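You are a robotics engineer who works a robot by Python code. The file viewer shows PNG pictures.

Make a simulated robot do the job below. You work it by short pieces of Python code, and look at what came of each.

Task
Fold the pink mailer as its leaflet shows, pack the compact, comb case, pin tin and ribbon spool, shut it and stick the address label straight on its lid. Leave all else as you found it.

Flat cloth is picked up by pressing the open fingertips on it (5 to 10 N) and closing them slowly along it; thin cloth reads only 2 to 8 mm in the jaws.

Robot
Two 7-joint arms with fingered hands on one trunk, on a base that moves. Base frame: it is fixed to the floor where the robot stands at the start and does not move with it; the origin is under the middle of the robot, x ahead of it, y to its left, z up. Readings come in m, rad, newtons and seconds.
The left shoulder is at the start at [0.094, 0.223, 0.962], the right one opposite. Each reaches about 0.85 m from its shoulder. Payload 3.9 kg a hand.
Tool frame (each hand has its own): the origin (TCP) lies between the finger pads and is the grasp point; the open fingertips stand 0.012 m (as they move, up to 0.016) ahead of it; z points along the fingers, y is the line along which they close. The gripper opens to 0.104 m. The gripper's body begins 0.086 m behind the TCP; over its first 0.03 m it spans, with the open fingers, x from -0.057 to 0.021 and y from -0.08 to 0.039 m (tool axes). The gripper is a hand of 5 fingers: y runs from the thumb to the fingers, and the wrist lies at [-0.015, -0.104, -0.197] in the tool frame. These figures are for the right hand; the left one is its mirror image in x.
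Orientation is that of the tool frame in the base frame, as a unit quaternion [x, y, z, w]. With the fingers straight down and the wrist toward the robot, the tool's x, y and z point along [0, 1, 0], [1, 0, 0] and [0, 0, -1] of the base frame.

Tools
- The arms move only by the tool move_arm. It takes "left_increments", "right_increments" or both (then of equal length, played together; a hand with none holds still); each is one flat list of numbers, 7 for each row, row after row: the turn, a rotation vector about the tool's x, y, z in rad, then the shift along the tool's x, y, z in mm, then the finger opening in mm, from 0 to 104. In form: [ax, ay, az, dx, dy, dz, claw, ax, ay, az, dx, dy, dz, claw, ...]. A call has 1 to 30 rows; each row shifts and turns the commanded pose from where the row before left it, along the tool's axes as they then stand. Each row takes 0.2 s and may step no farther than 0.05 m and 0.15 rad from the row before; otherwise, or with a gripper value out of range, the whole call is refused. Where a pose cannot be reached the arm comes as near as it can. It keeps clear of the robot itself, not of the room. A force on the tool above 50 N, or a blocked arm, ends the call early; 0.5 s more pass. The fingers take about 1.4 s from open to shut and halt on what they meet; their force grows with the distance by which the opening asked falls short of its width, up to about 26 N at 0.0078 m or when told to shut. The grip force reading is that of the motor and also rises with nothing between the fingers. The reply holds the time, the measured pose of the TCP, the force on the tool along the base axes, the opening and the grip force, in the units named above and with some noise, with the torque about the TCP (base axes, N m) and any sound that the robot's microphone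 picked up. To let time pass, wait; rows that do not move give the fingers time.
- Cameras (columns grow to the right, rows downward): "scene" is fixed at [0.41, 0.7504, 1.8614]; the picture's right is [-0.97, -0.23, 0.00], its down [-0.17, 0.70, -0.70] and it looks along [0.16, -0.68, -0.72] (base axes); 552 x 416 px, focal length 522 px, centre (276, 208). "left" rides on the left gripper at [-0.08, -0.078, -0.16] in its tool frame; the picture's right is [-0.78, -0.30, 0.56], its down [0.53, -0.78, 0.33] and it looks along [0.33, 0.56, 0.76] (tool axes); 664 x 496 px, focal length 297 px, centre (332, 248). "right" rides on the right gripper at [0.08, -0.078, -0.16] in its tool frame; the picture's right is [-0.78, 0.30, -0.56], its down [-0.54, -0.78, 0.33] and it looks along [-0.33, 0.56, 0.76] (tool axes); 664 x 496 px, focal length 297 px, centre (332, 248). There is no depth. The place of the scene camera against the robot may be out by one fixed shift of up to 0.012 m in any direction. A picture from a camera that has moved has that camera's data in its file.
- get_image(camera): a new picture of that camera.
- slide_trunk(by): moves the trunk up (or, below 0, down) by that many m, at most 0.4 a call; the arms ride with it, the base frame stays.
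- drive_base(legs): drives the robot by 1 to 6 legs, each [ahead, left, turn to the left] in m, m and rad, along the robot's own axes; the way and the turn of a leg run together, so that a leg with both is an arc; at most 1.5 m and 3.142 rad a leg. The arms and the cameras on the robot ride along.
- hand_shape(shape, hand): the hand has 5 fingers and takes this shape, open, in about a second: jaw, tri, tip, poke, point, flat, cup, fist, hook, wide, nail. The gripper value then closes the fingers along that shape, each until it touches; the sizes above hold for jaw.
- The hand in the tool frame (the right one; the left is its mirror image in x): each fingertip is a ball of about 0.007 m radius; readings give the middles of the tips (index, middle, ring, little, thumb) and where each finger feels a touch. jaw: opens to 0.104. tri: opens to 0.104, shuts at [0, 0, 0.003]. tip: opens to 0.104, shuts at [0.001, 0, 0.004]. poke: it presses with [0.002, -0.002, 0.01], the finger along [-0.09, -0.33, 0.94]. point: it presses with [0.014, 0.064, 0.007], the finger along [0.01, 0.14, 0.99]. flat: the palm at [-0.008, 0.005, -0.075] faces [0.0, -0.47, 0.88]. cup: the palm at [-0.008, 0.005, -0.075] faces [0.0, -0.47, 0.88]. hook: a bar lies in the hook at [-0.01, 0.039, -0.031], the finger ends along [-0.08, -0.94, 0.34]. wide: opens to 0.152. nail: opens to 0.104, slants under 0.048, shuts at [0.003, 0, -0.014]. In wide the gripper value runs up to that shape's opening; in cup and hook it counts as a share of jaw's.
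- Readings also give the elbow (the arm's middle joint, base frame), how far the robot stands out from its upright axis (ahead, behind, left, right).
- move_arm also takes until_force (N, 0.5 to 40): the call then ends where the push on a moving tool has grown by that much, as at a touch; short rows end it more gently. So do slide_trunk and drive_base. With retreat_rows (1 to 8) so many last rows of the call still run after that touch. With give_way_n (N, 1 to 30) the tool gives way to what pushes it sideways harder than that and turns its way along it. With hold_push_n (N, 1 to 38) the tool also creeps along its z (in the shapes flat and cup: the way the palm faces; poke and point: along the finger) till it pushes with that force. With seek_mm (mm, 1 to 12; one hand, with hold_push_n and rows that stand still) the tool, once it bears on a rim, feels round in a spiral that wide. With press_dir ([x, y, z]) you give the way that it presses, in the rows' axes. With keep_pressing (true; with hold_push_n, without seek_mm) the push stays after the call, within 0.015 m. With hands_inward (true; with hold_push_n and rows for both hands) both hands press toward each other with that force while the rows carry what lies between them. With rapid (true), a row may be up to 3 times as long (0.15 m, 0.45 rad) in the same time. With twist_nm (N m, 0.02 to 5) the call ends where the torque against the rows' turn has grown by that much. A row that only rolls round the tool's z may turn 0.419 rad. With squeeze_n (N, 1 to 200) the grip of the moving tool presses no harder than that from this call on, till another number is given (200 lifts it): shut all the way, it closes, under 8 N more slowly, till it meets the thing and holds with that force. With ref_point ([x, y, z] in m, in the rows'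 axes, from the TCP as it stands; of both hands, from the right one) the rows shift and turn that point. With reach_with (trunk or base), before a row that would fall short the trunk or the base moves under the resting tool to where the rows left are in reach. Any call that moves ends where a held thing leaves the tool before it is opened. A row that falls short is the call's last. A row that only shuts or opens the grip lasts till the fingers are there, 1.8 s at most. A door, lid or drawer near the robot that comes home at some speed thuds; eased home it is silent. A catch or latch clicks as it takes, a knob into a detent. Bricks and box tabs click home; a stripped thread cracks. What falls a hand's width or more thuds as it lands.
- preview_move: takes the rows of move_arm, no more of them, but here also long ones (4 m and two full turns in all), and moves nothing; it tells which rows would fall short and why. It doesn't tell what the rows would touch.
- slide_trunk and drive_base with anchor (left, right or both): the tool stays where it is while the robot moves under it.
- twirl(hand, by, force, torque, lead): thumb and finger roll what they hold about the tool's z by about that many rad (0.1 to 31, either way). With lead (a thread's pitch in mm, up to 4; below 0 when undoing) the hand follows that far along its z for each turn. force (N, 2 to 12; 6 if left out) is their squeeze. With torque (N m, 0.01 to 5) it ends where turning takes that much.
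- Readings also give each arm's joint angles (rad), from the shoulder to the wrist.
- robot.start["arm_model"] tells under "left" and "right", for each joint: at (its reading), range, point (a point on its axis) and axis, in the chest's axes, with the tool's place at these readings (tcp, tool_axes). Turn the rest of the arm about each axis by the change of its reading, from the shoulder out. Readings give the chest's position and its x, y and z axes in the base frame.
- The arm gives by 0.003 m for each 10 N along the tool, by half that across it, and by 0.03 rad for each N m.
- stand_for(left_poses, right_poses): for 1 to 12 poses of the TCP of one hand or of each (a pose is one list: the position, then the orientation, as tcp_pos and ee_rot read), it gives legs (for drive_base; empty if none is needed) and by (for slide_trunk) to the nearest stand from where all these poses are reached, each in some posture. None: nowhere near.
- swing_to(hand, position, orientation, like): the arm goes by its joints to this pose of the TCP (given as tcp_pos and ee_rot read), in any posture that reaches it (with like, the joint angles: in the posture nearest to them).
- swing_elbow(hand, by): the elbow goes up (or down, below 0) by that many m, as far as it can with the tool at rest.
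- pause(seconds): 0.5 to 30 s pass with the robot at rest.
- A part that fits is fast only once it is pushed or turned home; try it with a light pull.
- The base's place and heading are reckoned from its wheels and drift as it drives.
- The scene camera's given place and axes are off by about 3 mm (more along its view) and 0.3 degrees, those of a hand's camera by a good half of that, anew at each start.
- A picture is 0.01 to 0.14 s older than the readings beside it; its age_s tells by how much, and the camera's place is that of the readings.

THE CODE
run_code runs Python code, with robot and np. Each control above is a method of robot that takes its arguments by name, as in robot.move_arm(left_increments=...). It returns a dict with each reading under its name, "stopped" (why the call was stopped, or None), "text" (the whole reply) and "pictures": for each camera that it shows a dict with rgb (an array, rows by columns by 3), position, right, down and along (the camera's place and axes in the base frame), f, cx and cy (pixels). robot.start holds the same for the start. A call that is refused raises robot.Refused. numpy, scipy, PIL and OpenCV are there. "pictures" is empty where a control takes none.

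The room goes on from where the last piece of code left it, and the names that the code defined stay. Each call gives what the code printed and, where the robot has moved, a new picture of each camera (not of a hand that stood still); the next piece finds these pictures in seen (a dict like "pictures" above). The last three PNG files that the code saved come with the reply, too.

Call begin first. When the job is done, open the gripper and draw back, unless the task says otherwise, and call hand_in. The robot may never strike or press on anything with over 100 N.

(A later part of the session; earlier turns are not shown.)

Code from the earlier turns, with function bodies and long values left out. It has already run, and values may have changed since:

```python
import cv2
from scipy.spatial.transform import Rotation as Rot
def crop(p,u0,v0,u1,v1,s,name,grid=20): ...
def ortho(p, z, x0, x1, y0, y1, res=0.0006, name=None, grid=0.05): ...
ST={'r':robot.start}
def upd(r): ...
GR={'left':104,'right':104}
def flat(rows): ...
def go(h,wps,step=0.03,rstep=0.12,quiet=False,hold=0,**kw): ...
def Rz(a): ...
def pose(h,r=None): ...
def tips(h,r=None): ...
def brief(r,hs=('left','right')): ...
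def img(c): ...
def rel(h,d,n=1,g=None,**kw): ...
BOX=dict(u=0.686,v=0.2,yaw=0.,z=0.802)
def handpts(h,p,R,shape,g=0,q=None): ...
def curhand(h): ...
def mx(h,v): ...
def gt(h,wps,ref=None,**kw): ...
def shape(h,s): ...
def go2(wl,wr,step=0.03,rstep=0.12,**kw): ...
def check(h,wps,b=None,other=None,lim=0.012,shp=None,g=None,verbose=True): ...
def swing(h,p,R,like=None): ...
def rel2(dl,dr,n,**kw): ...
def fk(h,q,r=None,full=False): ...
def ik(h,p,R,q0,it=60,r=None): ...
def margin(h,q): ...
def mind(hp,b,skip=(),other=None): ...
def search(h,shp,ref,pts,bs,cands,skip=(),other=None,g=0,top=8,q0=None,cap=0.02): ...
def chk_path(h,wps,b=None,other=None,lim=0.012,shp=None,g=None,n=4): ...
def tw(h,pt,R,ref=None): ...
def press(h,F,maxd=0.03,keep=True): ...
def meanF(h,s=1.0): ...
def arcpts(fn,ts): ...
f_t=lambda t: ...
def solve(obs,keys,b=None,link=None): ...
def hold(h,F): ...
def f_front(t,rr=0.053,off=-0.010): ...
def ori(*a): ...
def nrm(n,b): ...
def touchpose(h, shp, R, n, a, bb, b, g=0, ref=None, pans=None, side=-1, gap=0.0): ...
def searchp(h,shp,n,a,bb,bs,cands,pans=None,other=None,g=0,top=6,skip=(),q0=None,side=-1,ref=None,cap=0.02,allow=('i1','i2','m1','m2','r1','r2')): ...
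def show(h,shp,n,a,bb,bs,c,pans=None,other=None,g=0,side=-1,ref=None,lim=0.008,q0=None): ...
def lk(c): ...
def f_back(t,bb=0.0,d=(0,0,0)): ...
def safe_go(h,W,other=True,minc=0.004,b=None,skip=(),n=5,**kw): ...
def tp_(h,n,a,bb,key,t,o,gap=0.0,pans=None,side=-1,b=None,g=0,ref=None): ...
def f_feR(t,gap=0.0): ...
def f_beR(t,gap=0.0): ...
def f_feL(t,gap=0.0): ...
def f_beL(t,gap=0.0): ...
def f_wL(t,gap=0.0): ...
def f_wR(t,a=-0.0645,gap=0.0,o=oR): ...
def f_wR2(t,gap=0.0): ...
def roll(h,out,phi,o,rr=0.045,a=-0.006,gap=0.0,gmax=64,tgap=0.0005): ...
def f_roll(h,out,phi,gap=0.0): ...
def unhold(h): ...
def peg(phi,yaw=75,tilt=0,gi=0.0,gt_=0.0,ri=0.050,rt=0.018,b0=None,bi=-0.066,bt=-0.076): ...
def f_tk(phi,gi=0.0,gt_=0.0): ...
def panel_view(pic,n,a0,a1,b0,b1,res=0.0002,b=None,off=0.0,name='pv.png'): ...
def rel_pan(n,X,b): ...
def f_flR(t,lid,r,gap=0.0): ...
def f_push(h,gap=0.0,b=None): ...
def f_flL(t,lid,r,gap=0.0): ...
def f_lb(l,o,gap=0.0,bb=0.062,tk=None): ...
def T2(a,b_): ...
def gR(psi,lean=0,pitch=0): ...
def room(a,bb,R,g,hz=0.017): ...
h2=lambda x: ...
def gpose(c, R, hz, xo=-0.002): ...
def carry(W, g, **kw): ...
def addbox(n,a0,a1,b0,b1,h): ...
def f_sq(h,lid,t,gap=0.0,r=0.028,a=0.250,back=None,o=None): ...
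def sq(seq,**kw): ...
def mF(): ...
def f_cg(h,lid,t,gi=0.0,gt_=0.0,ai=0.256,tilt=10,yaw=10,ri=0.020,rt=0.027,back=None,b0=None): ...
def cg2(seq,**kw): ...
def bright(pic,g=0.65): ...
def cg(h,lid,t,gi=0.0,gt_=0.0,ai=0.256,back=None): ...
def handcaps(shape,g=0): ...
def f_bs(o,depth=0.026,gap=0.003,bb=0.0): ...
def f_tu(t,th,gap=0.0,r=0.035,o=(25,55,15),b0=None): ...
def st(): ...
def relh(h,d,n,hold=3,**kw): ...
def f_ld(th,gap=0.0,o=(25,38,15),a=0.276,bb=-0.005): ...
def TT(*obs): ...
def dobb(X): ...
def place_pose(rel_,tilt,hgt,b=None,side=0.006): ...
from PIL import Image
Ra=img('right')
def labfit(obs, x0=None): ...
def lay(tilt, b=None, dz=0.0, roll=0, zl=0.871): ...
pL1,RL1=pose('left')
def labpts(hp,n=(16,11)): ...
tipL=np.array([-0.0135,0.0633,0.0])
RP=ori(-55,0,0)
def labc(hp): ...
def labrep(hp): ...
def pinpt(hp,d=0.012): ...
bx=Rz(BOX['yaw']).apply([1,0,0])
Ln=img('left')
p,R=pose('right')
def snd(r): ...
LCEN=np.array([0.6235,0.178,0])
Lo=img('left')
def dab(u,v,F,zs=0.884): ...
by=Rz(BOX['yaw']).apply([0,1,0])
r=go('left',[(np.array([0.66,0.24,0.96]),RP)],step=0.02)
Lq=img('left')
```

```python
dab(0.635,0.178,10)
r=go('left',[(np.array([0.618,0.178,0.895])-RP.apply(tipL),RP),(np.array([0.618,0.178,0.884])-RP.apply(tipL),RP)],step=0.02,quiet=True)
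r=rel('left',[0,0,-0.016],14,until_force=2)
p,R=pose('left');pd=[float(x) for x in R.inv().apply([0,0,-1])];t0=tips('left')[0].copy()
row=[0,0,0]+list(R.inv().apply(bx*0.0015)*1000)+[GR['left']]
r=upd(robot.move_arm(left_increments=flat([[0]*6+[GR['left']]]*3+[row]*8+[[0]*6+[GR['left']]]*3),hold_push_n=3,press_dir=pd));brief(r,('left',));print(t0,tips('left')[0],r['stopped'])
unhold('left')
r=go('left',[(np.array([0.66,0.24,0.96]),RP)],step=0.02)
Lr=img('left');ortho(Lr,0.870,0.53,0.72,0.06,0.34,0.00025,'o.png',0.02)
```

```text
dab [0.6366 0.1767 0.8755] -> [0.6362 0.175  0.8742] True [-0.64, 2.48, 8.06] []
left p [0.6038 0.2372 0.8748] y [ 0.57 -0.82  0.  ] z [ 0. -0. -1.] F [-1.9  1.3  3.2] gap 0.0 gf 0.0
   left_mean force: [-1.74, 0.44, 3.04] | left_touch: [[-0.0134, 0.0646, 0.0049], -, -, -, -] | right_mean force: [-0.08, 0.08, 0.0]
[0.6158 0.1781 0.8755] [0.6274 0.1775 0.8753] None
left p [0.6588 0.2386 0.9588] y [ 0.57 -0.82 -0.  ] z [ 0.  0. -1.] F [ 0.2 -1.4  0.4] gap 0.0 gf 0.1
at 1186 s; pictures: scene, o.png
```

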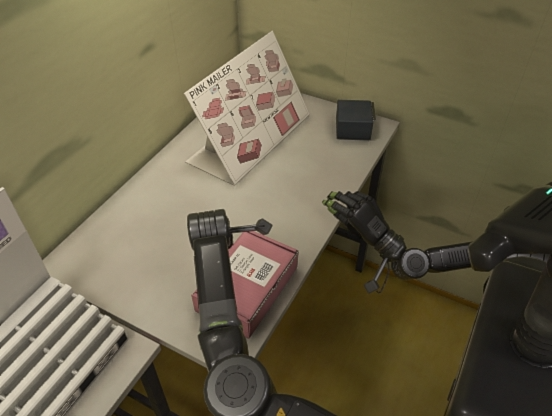

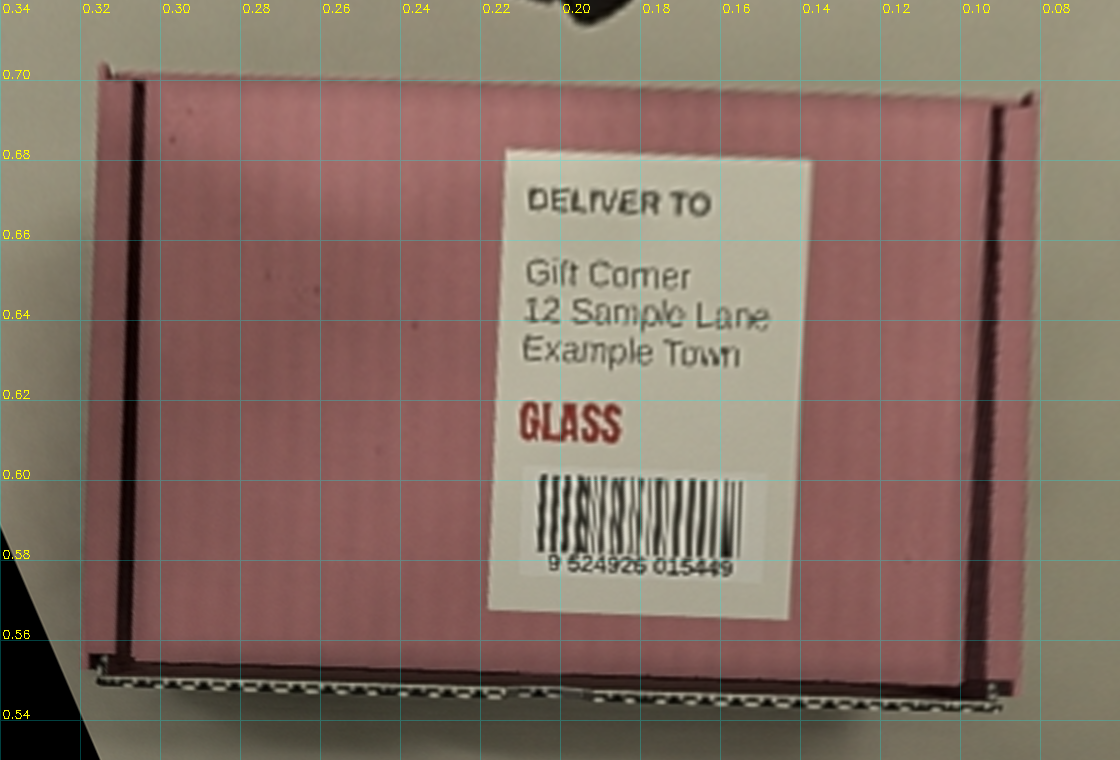

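```python
def rect(pic,quad,w,h,name=None):
    M=cv2.getPerspectiveTransform(np.float32(quad),np.float32([[60,60],[60+w,60],[60+w,60+h],[60,60+h]]))
    return cv2.warpPerspective(pic['rgb'],M,(w+120,h+120),flags=cv2.INTER_CUBIC)
a=rect(Ra,[[108,335.5],[181,366],[160.5,411.5],[71.5,380]],702,450)
Image.fromarray(a).save('c.png')
crop(Ra,90,275,240,370,8,'d.png',0)
Rz_=img('right');crop(Rz_,160,380,340,496,7,'e.png',0)
```

```text
at 1186 s; pictures: c.png, d.png, e.png
```

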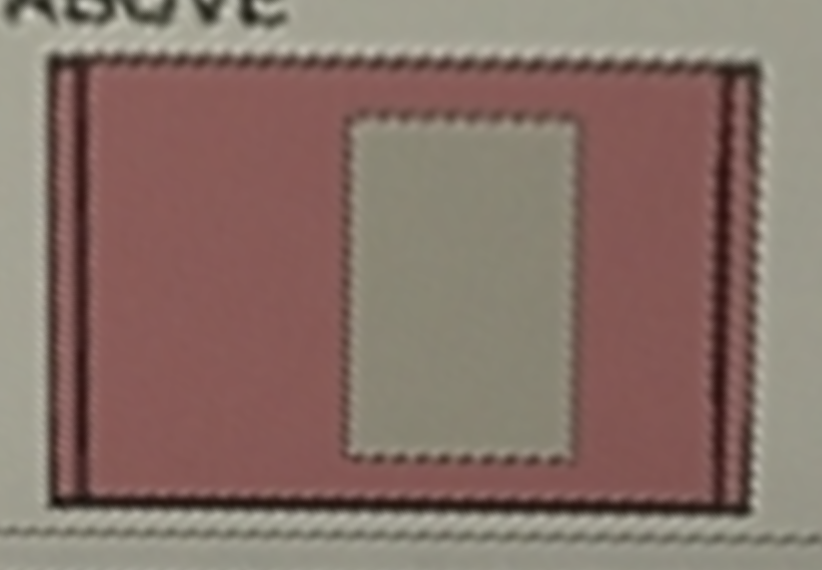

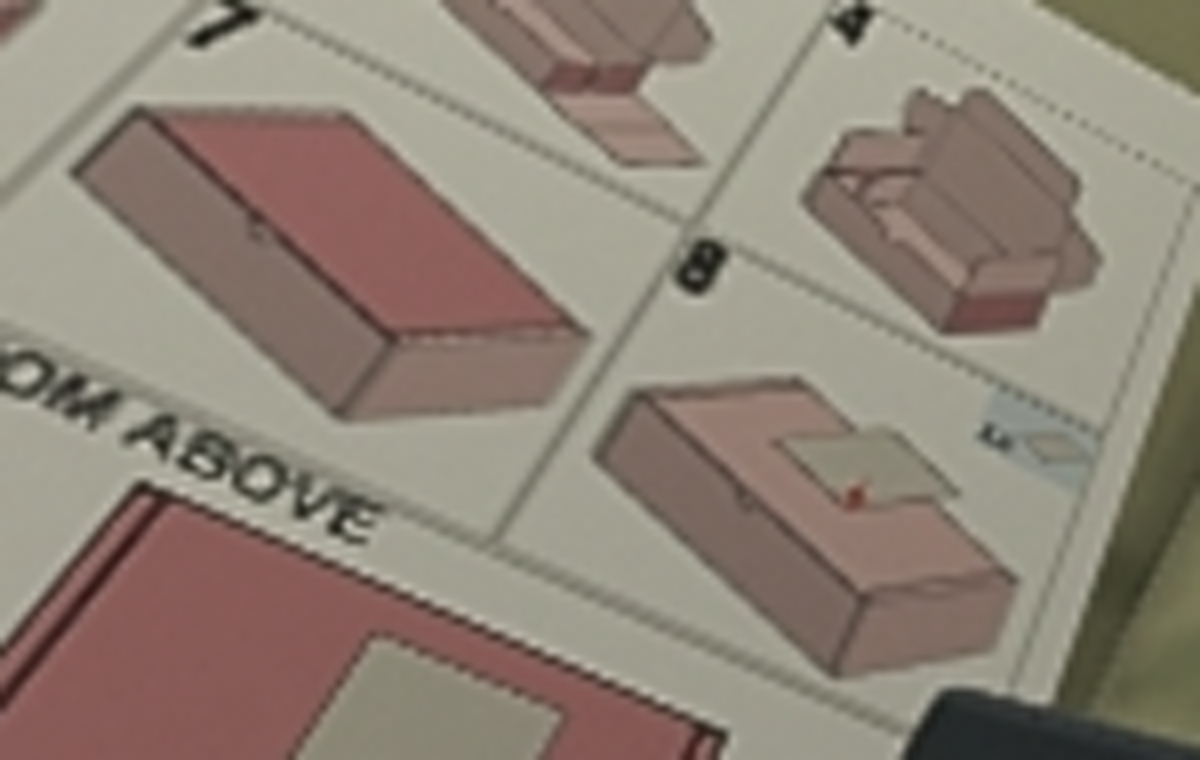

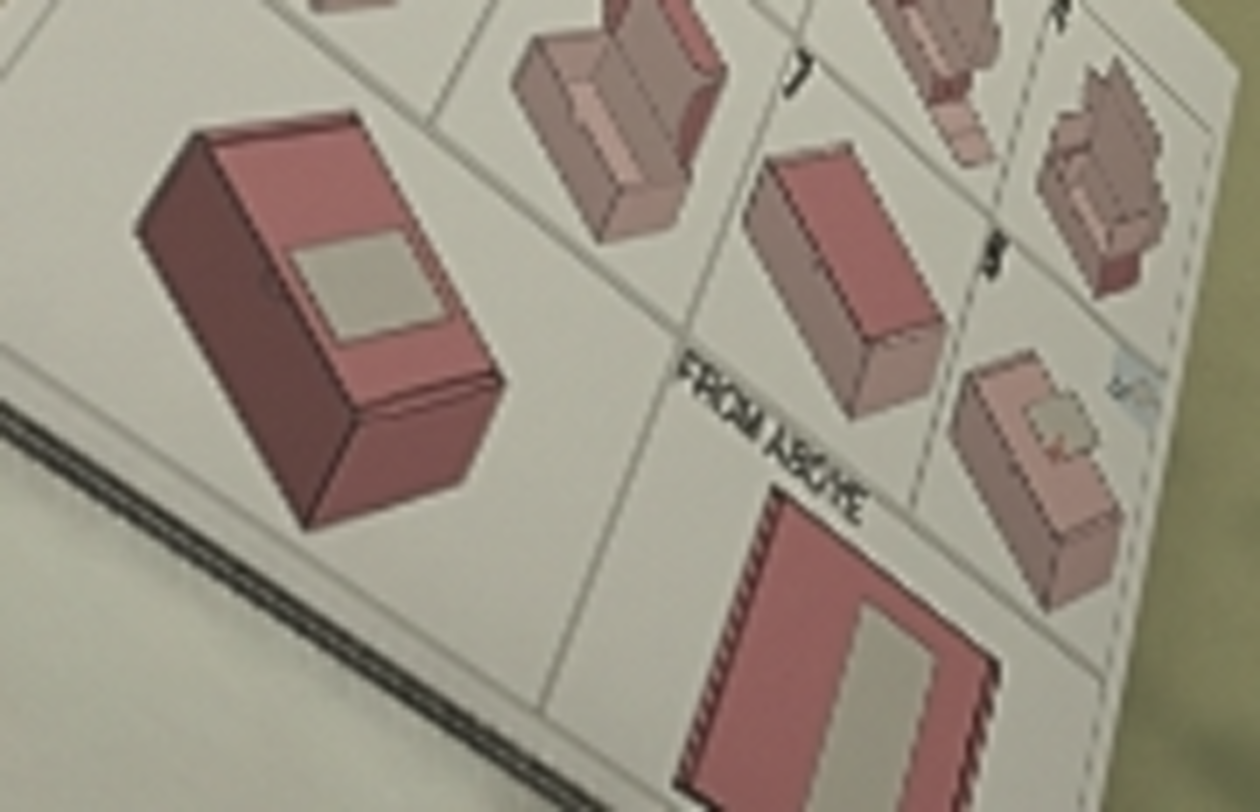

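```python
r=safe_go('left',[(np.array([0.63,0.28,1.03]),RP),(np.array([0.52,0.46,1.06]),RL1)],minc=0.02,step=0.03)
p,R=pose('right');r=safe_go('right',[(np.array([0.46,-0.03,1.02]),R)],minc=0.02,step=0.03)
shape('left','jaw');shape('right','jaw')
r=upd(robot.move_arm(left_increments=[0,0,0,0,0,0,104]*2,right_increments=[0,0,0,0,0,0,104]*2,squeeze_n=200));GR['left']=GR['right']=104
r=upd(robot.pause(seconds=8));brief(r);print(snd(r))
Sf=img('scene');Image.fromarray(Sf['rgb']).resize((1380,1040),Image.LANCZOS).save('s.png')
Lz=img('left');Image.fromarray(Lz['rgb']).resize((1328,992),Image.LANCZOS).save('l.png')
S_start=robot.start['pictures']['scene']['rgb'];Image.fromarray(S_start).resize((1380,1040),Image.LANCZOS).save('s0.png')
```

```text
left p [0.5212 0.4614 1.0582] y [ 0.83 -0.55  0.1 ] z [-0.01 -0.2  -0.98] F [0.4 0.1 0.1] gap 0.0 gf 0.0
right p [ 0.46   -0.029   1.0212] y [0.23 0.19 0.95] z [ 0.93 -0.32 -0.16] F [ 0.  -0.5  0.6] gap 0.0124 gf 0.1
left p [0.5217 0.4611 1.0579] y [ 0.83 -0.55  0.1 ] z [-0.01 -0.2  -0.98] F [ 0.  -0.1 -0.5] gap 0.1038 gf 0.0
right p [ 0.46  -0.029  1.021] y [0.23 0.19 0.95] z [ 0.93 -0.32 -0.16] F [ 1.3  0.7 -0.2] gap 0.0983 gf 0.0
   left_mean force: [-0.02, 0.02, -0.09] | right_mean force: [0.09, -0.06, -0.09]
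[]
at 1202 s; pictures: scene, right, left, s.png, l.png, s0.png
```

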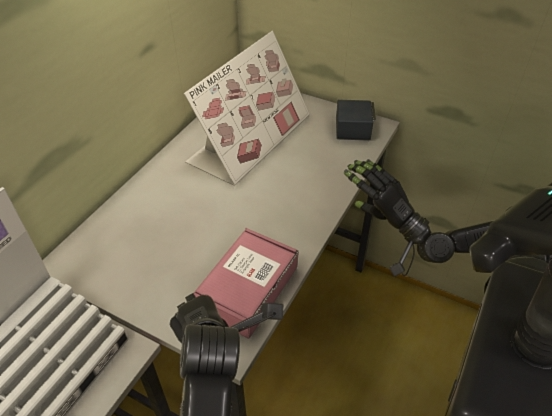

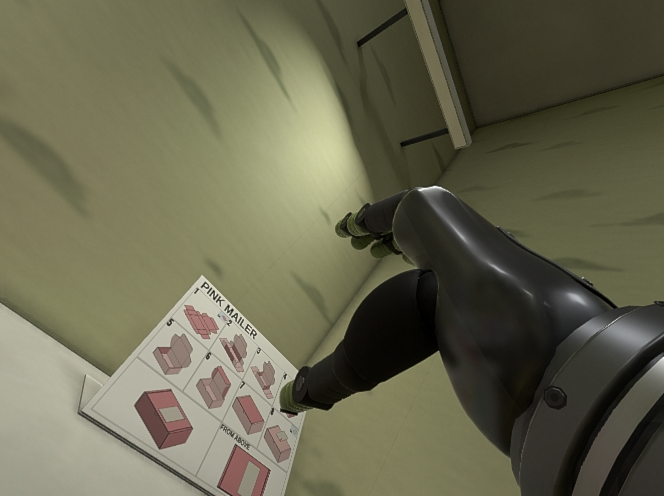

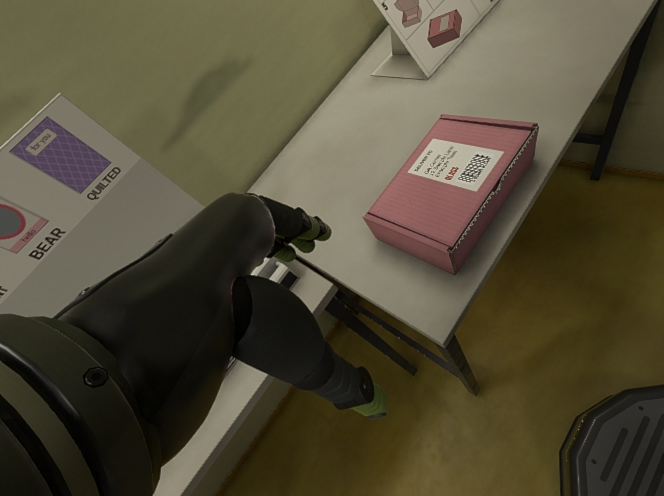

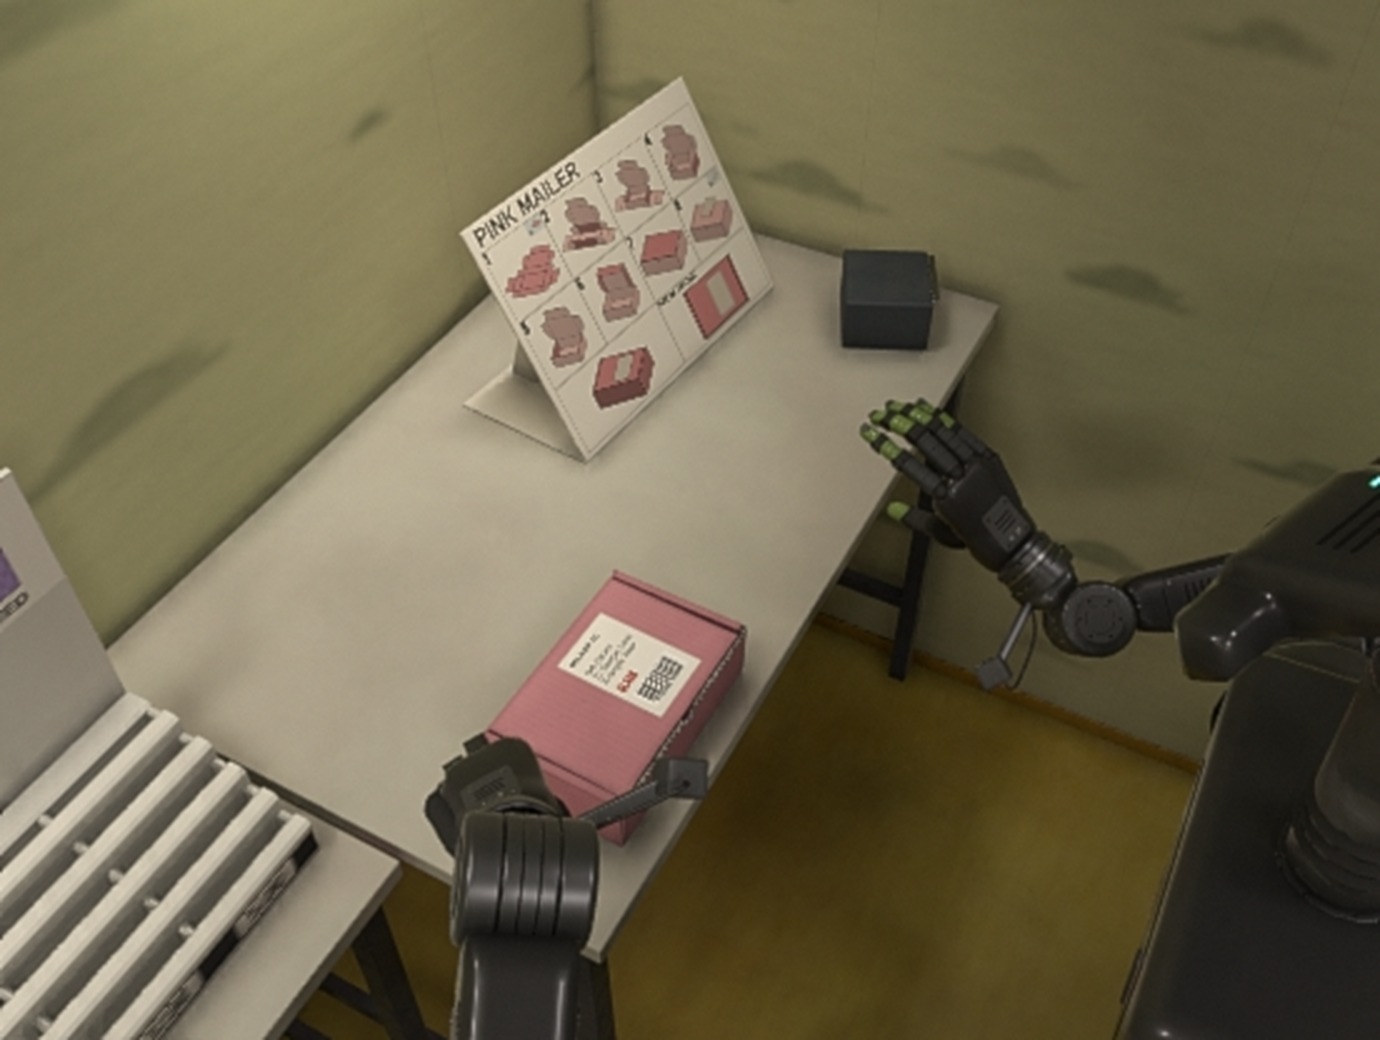

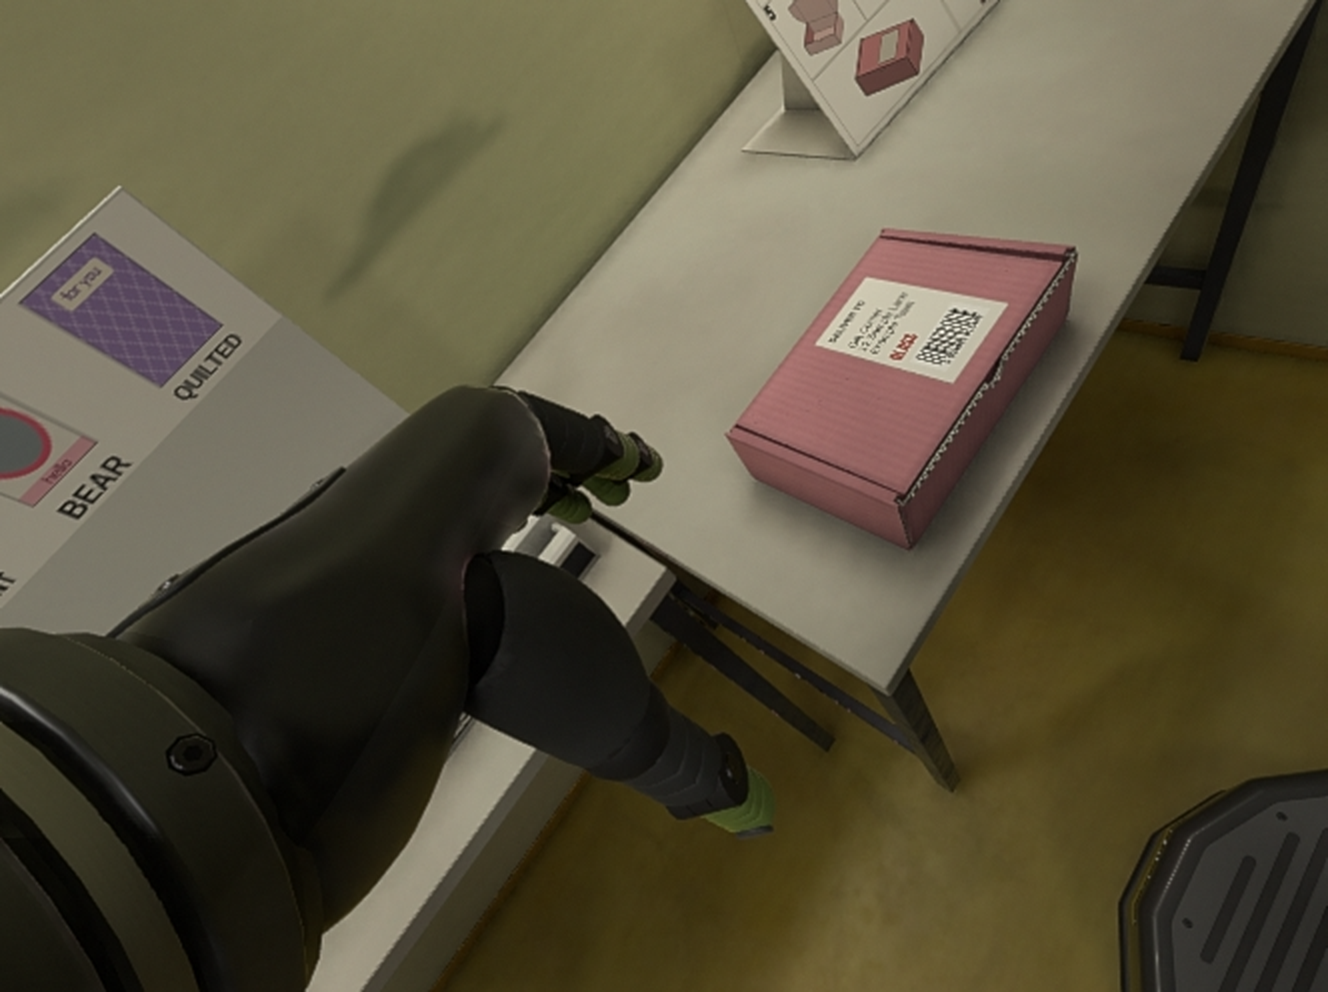

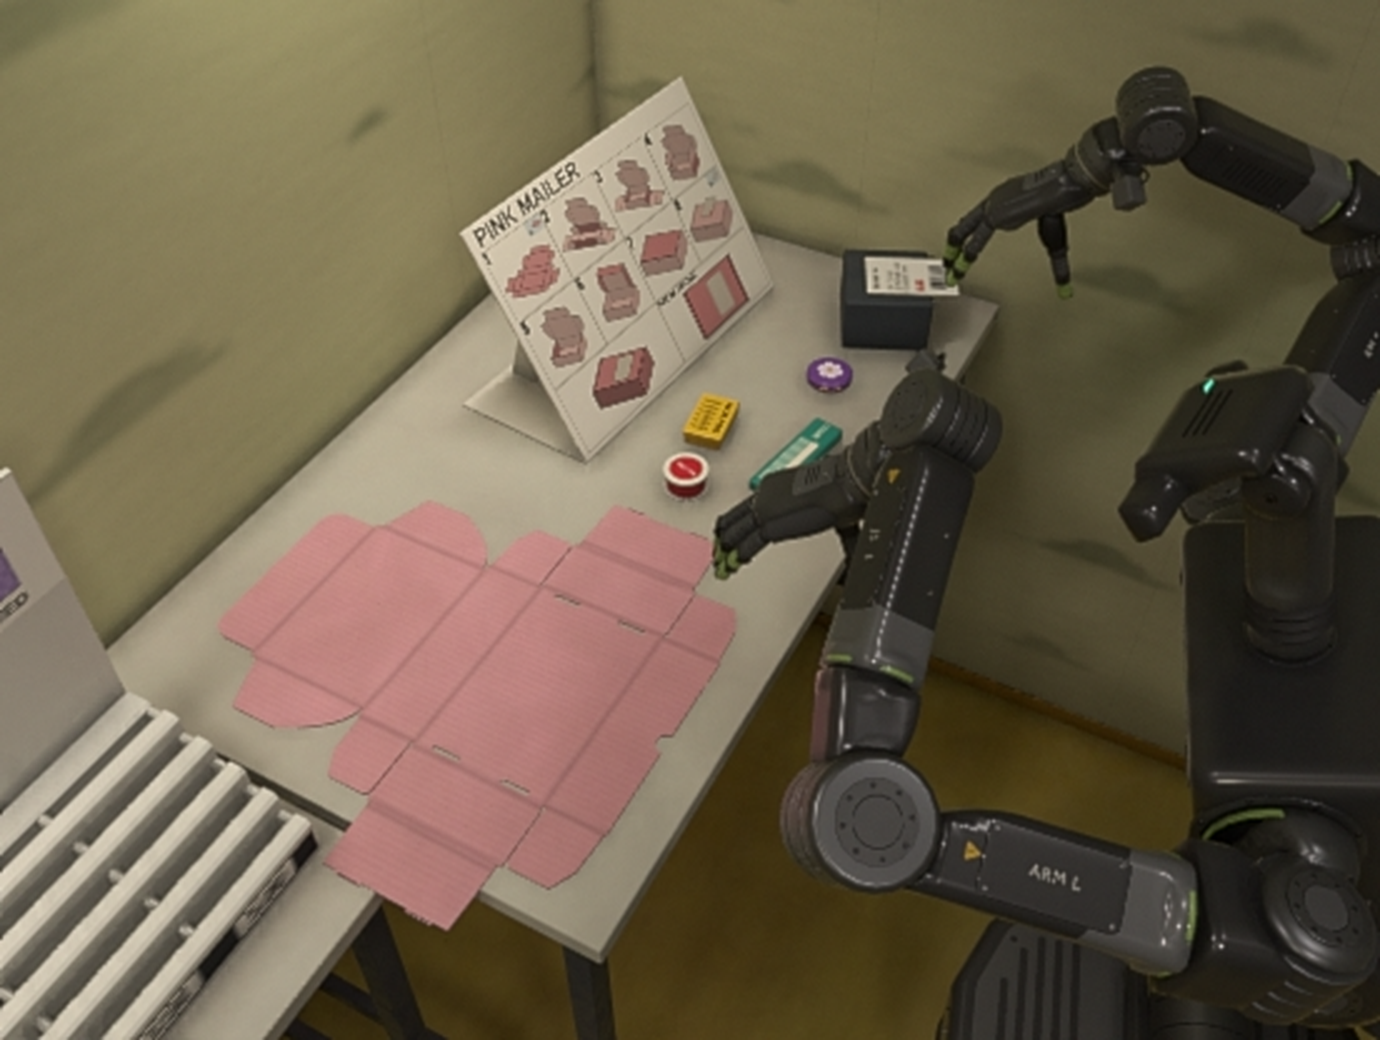

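```python
S00=dict(Sf);S00['rgb']=S_start
ortho(S00,0.80,0.48,1.05,-0.1,0.55,0.0006,'o.png',0.05)
ortho(Sf,0.872,0.48,1.05,-0.1,0.55,0.0006,'o2.png',0.05)
```

```text
at 1202 s; pictures: o.png, o2.png
```

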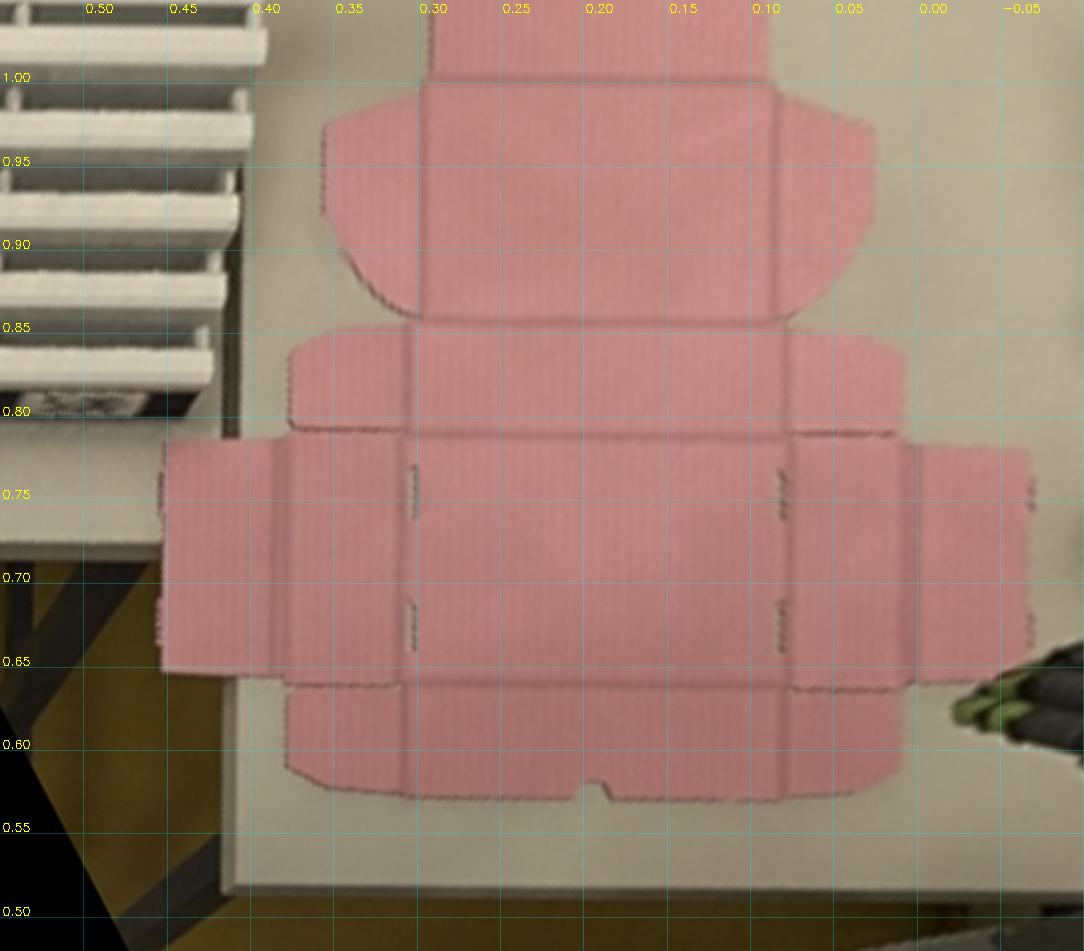

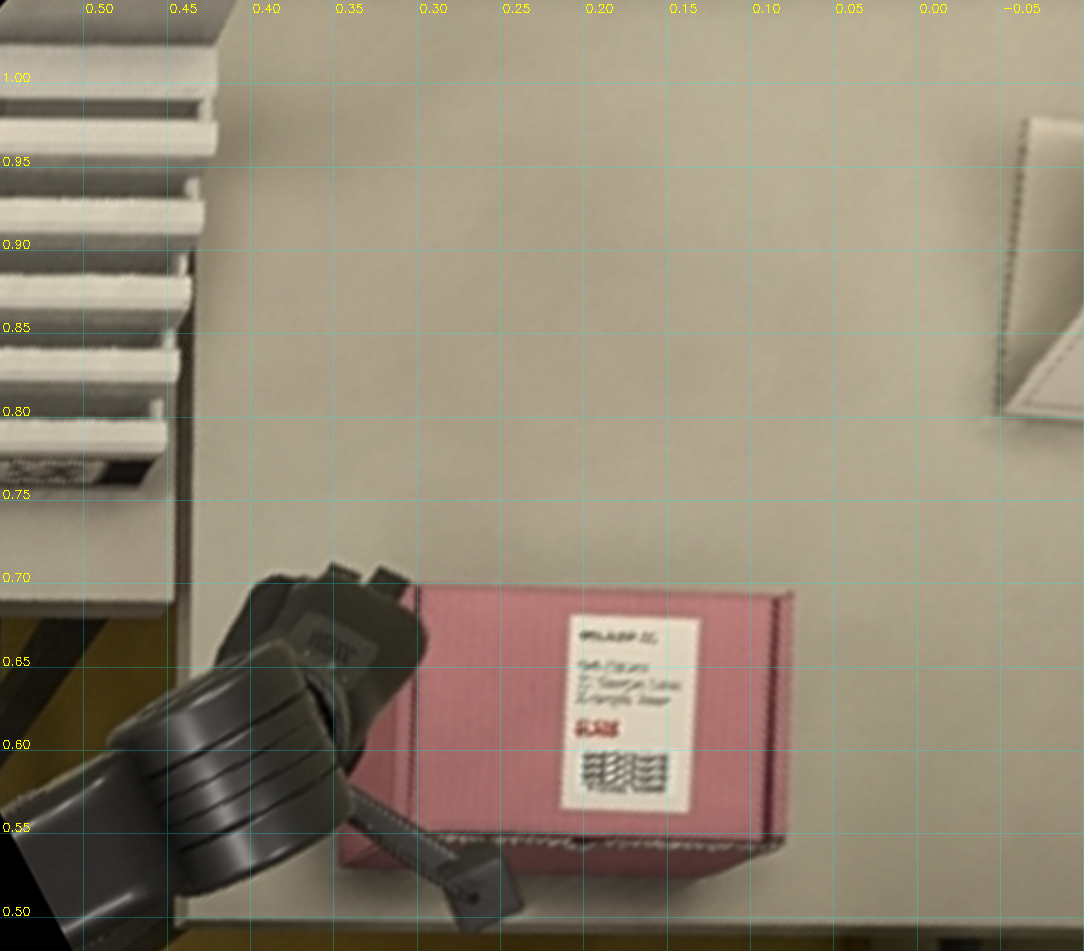

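```python
res=[]
for h in('left','right'):
    q0=np.array(ST['r'][h+'_joint angles']);p0,R0=pose(h);ft=np.array(ST['r'][h+'_fingertips']);o=curhand('right' if h=='left' else 'left')
    for pit in(30,45,60,75):
        for sg in(90,-90):
            R_=Rz(BOX['yaw'])*ori(0,pit)*Rz(sg);Tp=R_.apply(ft)
            p_=np.array([0.548-0.007-0.012-Tp[:,0].max(),0.20,0.842]);q=q0;ok=True
            for t in np.linspace(0,1,12)[1:]:
                q,e=ik(h,p0+(p_-p0)*t,R0*Rot.from_rotvec((R0.inv()*R_).as_rotvec()*t),q)
            q2,e2=ik(h,p_+np.array([0.1,0,0]),R_,q)
            print(h,pit,sg,round(max(e,e2),4),q.round(2),round(min(margin(h,q),margin(h,q2)),2),mind(handpts(h,p_,R_,'jaw',104,q),BOX,(),o),(Tp[:,0]-Tp[:,0].max()).round(3),round((R0.inv()*R_).magnitude(),2))
```

```text
left 30 90 0.0 [ 1.4   0.16 -1.69  1.69  0.76 -0.8   0.04] 0.48 (np.float64(0.004167009056720335), 'front/l2') [-0.033 -0.016 -0.003  0.    -0.024] 1.19
left 30 -90 0.065 [ 1.26 -0.38 -1.59  1.03  0.62 -1.99  2.98] 0.02 (np.float64(-0.0047535131904428134), 'OTHER/wrist') [ 0.    -0.015 -0.031 -0.053 -0.009] 2.12
left 45 90 0.0 [ 1.36  0.16 -1.76  1.77  0.33 -0.86  0.22] 0.51 (np.float64(0.007871148763417105), 'front/r2') [-0.023 -0.009  0.    -0.003 -0.015] 1.34
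left 45 -90 0.0531 [ 1.01 -0.38 -1.47  1.07  0.03 -1.98  2.98] 0.02 (np.float64(-0.04454946139973093), 'OTHER/wrist') [ 0.    -0.012 -0.026 -0.05  -0.008] 2.15
left 60 90 0.0 [ 1.31  0.14 -1.86  1.79 -0.06 -0.96  0.34] 0.51 (np.float64(0.007713029579446698), 'front/r2') [-0.016 -0.005  0.    -0.009 -0.009] 1.51
left 60 -90 0.0424 [ 0.77 -0.38 -1.39  1.12 -0.5  -1.99  2.98] 0.02 (np.float64(-0.041953865129380104), 'OTHER/wrist') [ 0.    -0.008 -0.019 -0.043 -0.007] 2.19
left 75 90 0.0005 [ 1.27  0.11 -1.97  1.74 -0.41 -1.06  0.43] 0.49 (np.float64(0.007594215265438574), 'front/r2') [-0.007 -0.001  0.    -0.014 -0.002] 1.7
left 75 -90 0.0542 [ 0.6  -0.38 -1.32  1.13 -0.92 -1.92  2.98] 0.02 (np.float64(-0.02401566210446647), 'OTHER/wrist') [ 0.    -0.003 -0.011 -0.033 -0.005] 2.24
right 30 90 0.0 [ 0.28 -0.33 -0.34  1.88  2.08  1.79 -1.46] 0.06 (np.float64(0.008102276144382928), 'front/i2') [ 0.    -0.015 -0.031 -0.054 -0.003] 1.82
right 30 -90 0.0914 [-0.97  2.52  0.37  2.08  2.35  0.22 -1.35] 0.02 (np.float64(0.007130934060396168), 'front/l2') [-0.031 -0.016 -0.004  0.    -0.031] 1.71
right 45 90 0.0003 [ 0.15 -0.25 -0.43  1.95  2.05  1.6  -1.2 ] 0.12 (np.float64(0.00792142628717328), 'front/i2') [ 0.    -0.012 -0.026 -0.051 -0.003] 1.78
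right 45 -90 0.0 [ 1.91  0.88 -2.49  2.16  2.83  0.41 -2.26] 0.03 (np.float64(0.010856761790449213), 'front/r2') [-0.022 -0.009  0.    -0.003 -0.023] 1.58
right 60 90 0.0004 [ 0.06 -0.14 -0.51  1.94  1.96  1.43 -0.88] 0.21 (np.float64(0.007765275799442593), 'front/i2') [ 0.    -0.008 -0.02  -0.044 -0.002] 1.77
right 60 -90 0.0001 [ 1.19  1.09 -1.77  2.18  2.83  0.48 -2.84] 0.03 (np.float64(0.010770250837801799), 'front/r2') [-0.014 -0.005  0.    -0.009 -0.017] 1.48
right 75 90 0.0004 [ 0.02 -0.05 -0.58  1.86  1.81  1.32 -0.51] 0.3 (np.float64(0.0051053656984614984), 'table/l2') [ 0.    -0.004 -0.012 -0.035 -0.001] 1.78
right 75 -90 0.0 [ 0.51  1.02 -1.12  2.12  2.48  0.39 -2.98] 0.02 (np.float64(0.010751820609241382), 'front/r2') [-0.006 -0.001  0.    -0.015 -0.011] 1.41
at 1202 s; pictures: none, as the robot has not moved
```

```python
ft=np.array(ST['r']['left_fingertips']);best=None
for dy in np.arange(-8,8.1,0.5):
    R_=Rz(dy)*ori(0,60)*Rz(90);Tp=R_.apply(ft);d=abs(Tp[:4,0].max()-Tp[4,0])
    if best is None or d<best[0]: best=(d,dy,R_,Tp)
d,dy,R_,Tp=best;print(d,dy,Tp.round(3))
p_=np.array([0.546-0.007-0.015-Tp[:,0].max(),0.199,0.842])
r=safe_go('left',[(np.array([0.48,0.28,0.98]),R_),(p_+np.array([-0.02,0,0.03]),R_),(p_,R_)],minc=0.004,step=0.025)
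r=relh('left',[0.102,0,0],22,hold=1,until_force=6);brief(r,('left',));print(r['stopped'],snd(r))
r=rel('left',[-0.05,0,0.01],4)
BOX.update(u=0.71,yaw=0)
r=safe_go('left',[(np.array([0.54,0.24,0.96]),R_),(np.array([0.66,0.27,1.03]),RP)],minc=0.01,step=0.03,hold=1)
Ly=img('left');ortho(Ly,0.870,0.61,0.81,0.06,0.34,0.00025,'o.png',0.02)
```

```text
0.00044369896287803703 -6.0 [[-0.007 -0.059 -0.007]
 [ 0.003 -0.059  0.008]
 [ 0.009 -0.06   0.024]
 [-0.    -0.057  0.046]
 [ 0.008  0.058 -0.001]]
left p [0.5152 0.1968 0.846 ] y [-0.1  -0.99  0.  ] z [ 0.86 -0.09 -0.5 ] F [-0.2  0.3  0.1] gap 0.1038 gf 0.1
left p [0.617  0.1996 0.8453] y [-0.1  -0.99  0.  ] z [ 0.86 -0.09 -0.5 ] F [-1.8  0.3  0.7] gap 0.0998 gf 0.1
   left_touch: [-, -, [0.0306, 0.0622, 0.006], -, [0.0043, -0.0615, 0.0066]]
None []
left p [0.6587 0.2704 1.0275] y [ 0.58 -0.82  0.  ] z [ 0. -0. -1.] F [-0.5 -0.1 -0.9] gap 0.0998 gf 0.1
at 1217 s; pictures: scene, left, o.png
```

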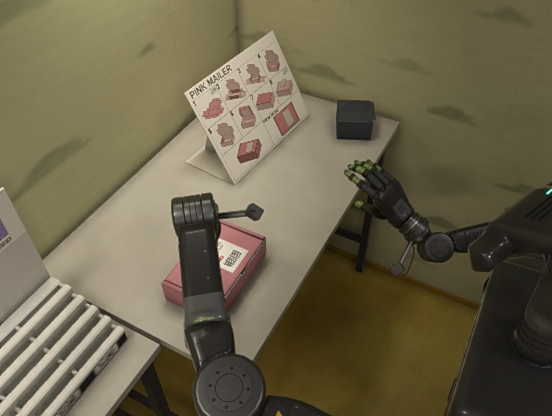

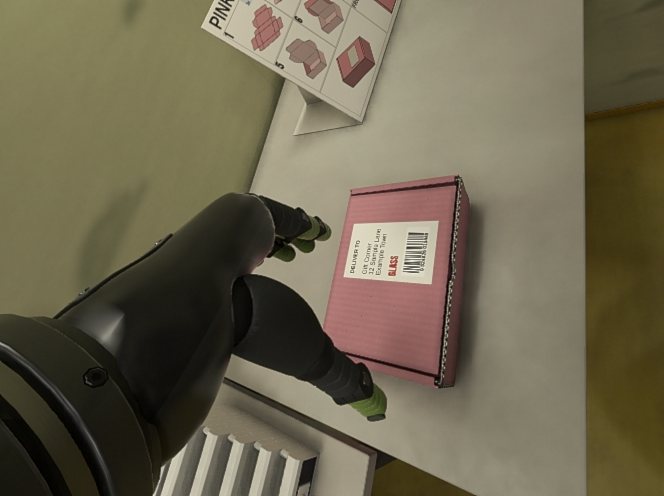

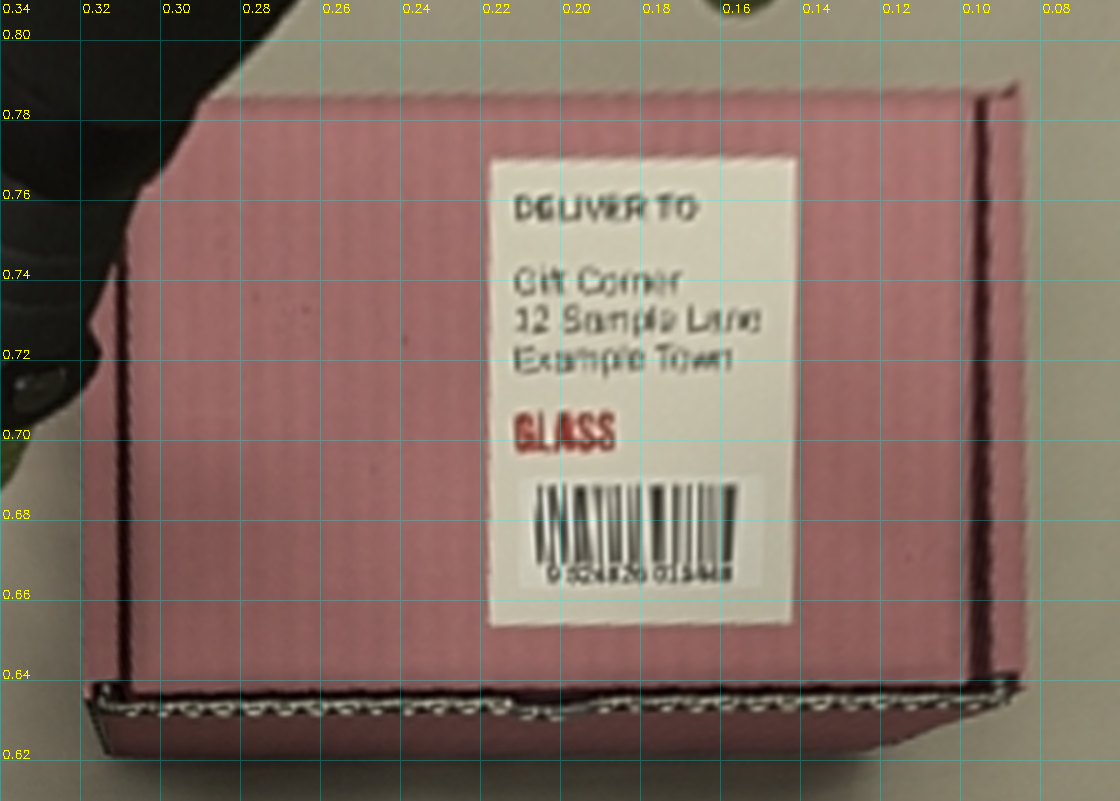

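```python
r=safe_go('left',[(np.array([0.50,0.48,1.06]),RL1)],minc=0.02,step=0.03)
r=upd(robot.pause(seconds=4));brief(r);print(snd(r))
Sf=img('scene');Image.fromarray(Sf['rgb']).resize((1380,1040),Image.LANCZOS).save('s.png')
Lz=img('left');crop(Lz,300,60,520,260,5,'l.png',0)
```

```text
left p [0.4996 0.4792 1.0624] y [ 0.83 -0.55  0.1 ] z [-0.01 -0.2  -0.98] F [-0.3 -0.1 -0.4] gap 0.0998 gf 0.1
left p [0.4999 0.4793 1.0623] y [ 0.83 -0.55  0.1 ] z [-0.01 -0.2  -0.98] F [0.4 0.7 0. ] gap 0.0998 gf 0.0
right p [ 0.4596 -0.0292  1.0201] y [0.23 0.19 0.95] z [ 0.93 -0.32 -0.16] F [-0.   0.5  0.2] gap 0.0983 gf 0.0
   left_mean force: [0.12, -0.05, -0.07] | right_mean force: [-0.06, 0.06, 0.06]
[]
at 1224 s; pictures: scene, left, s.png, l.png
```

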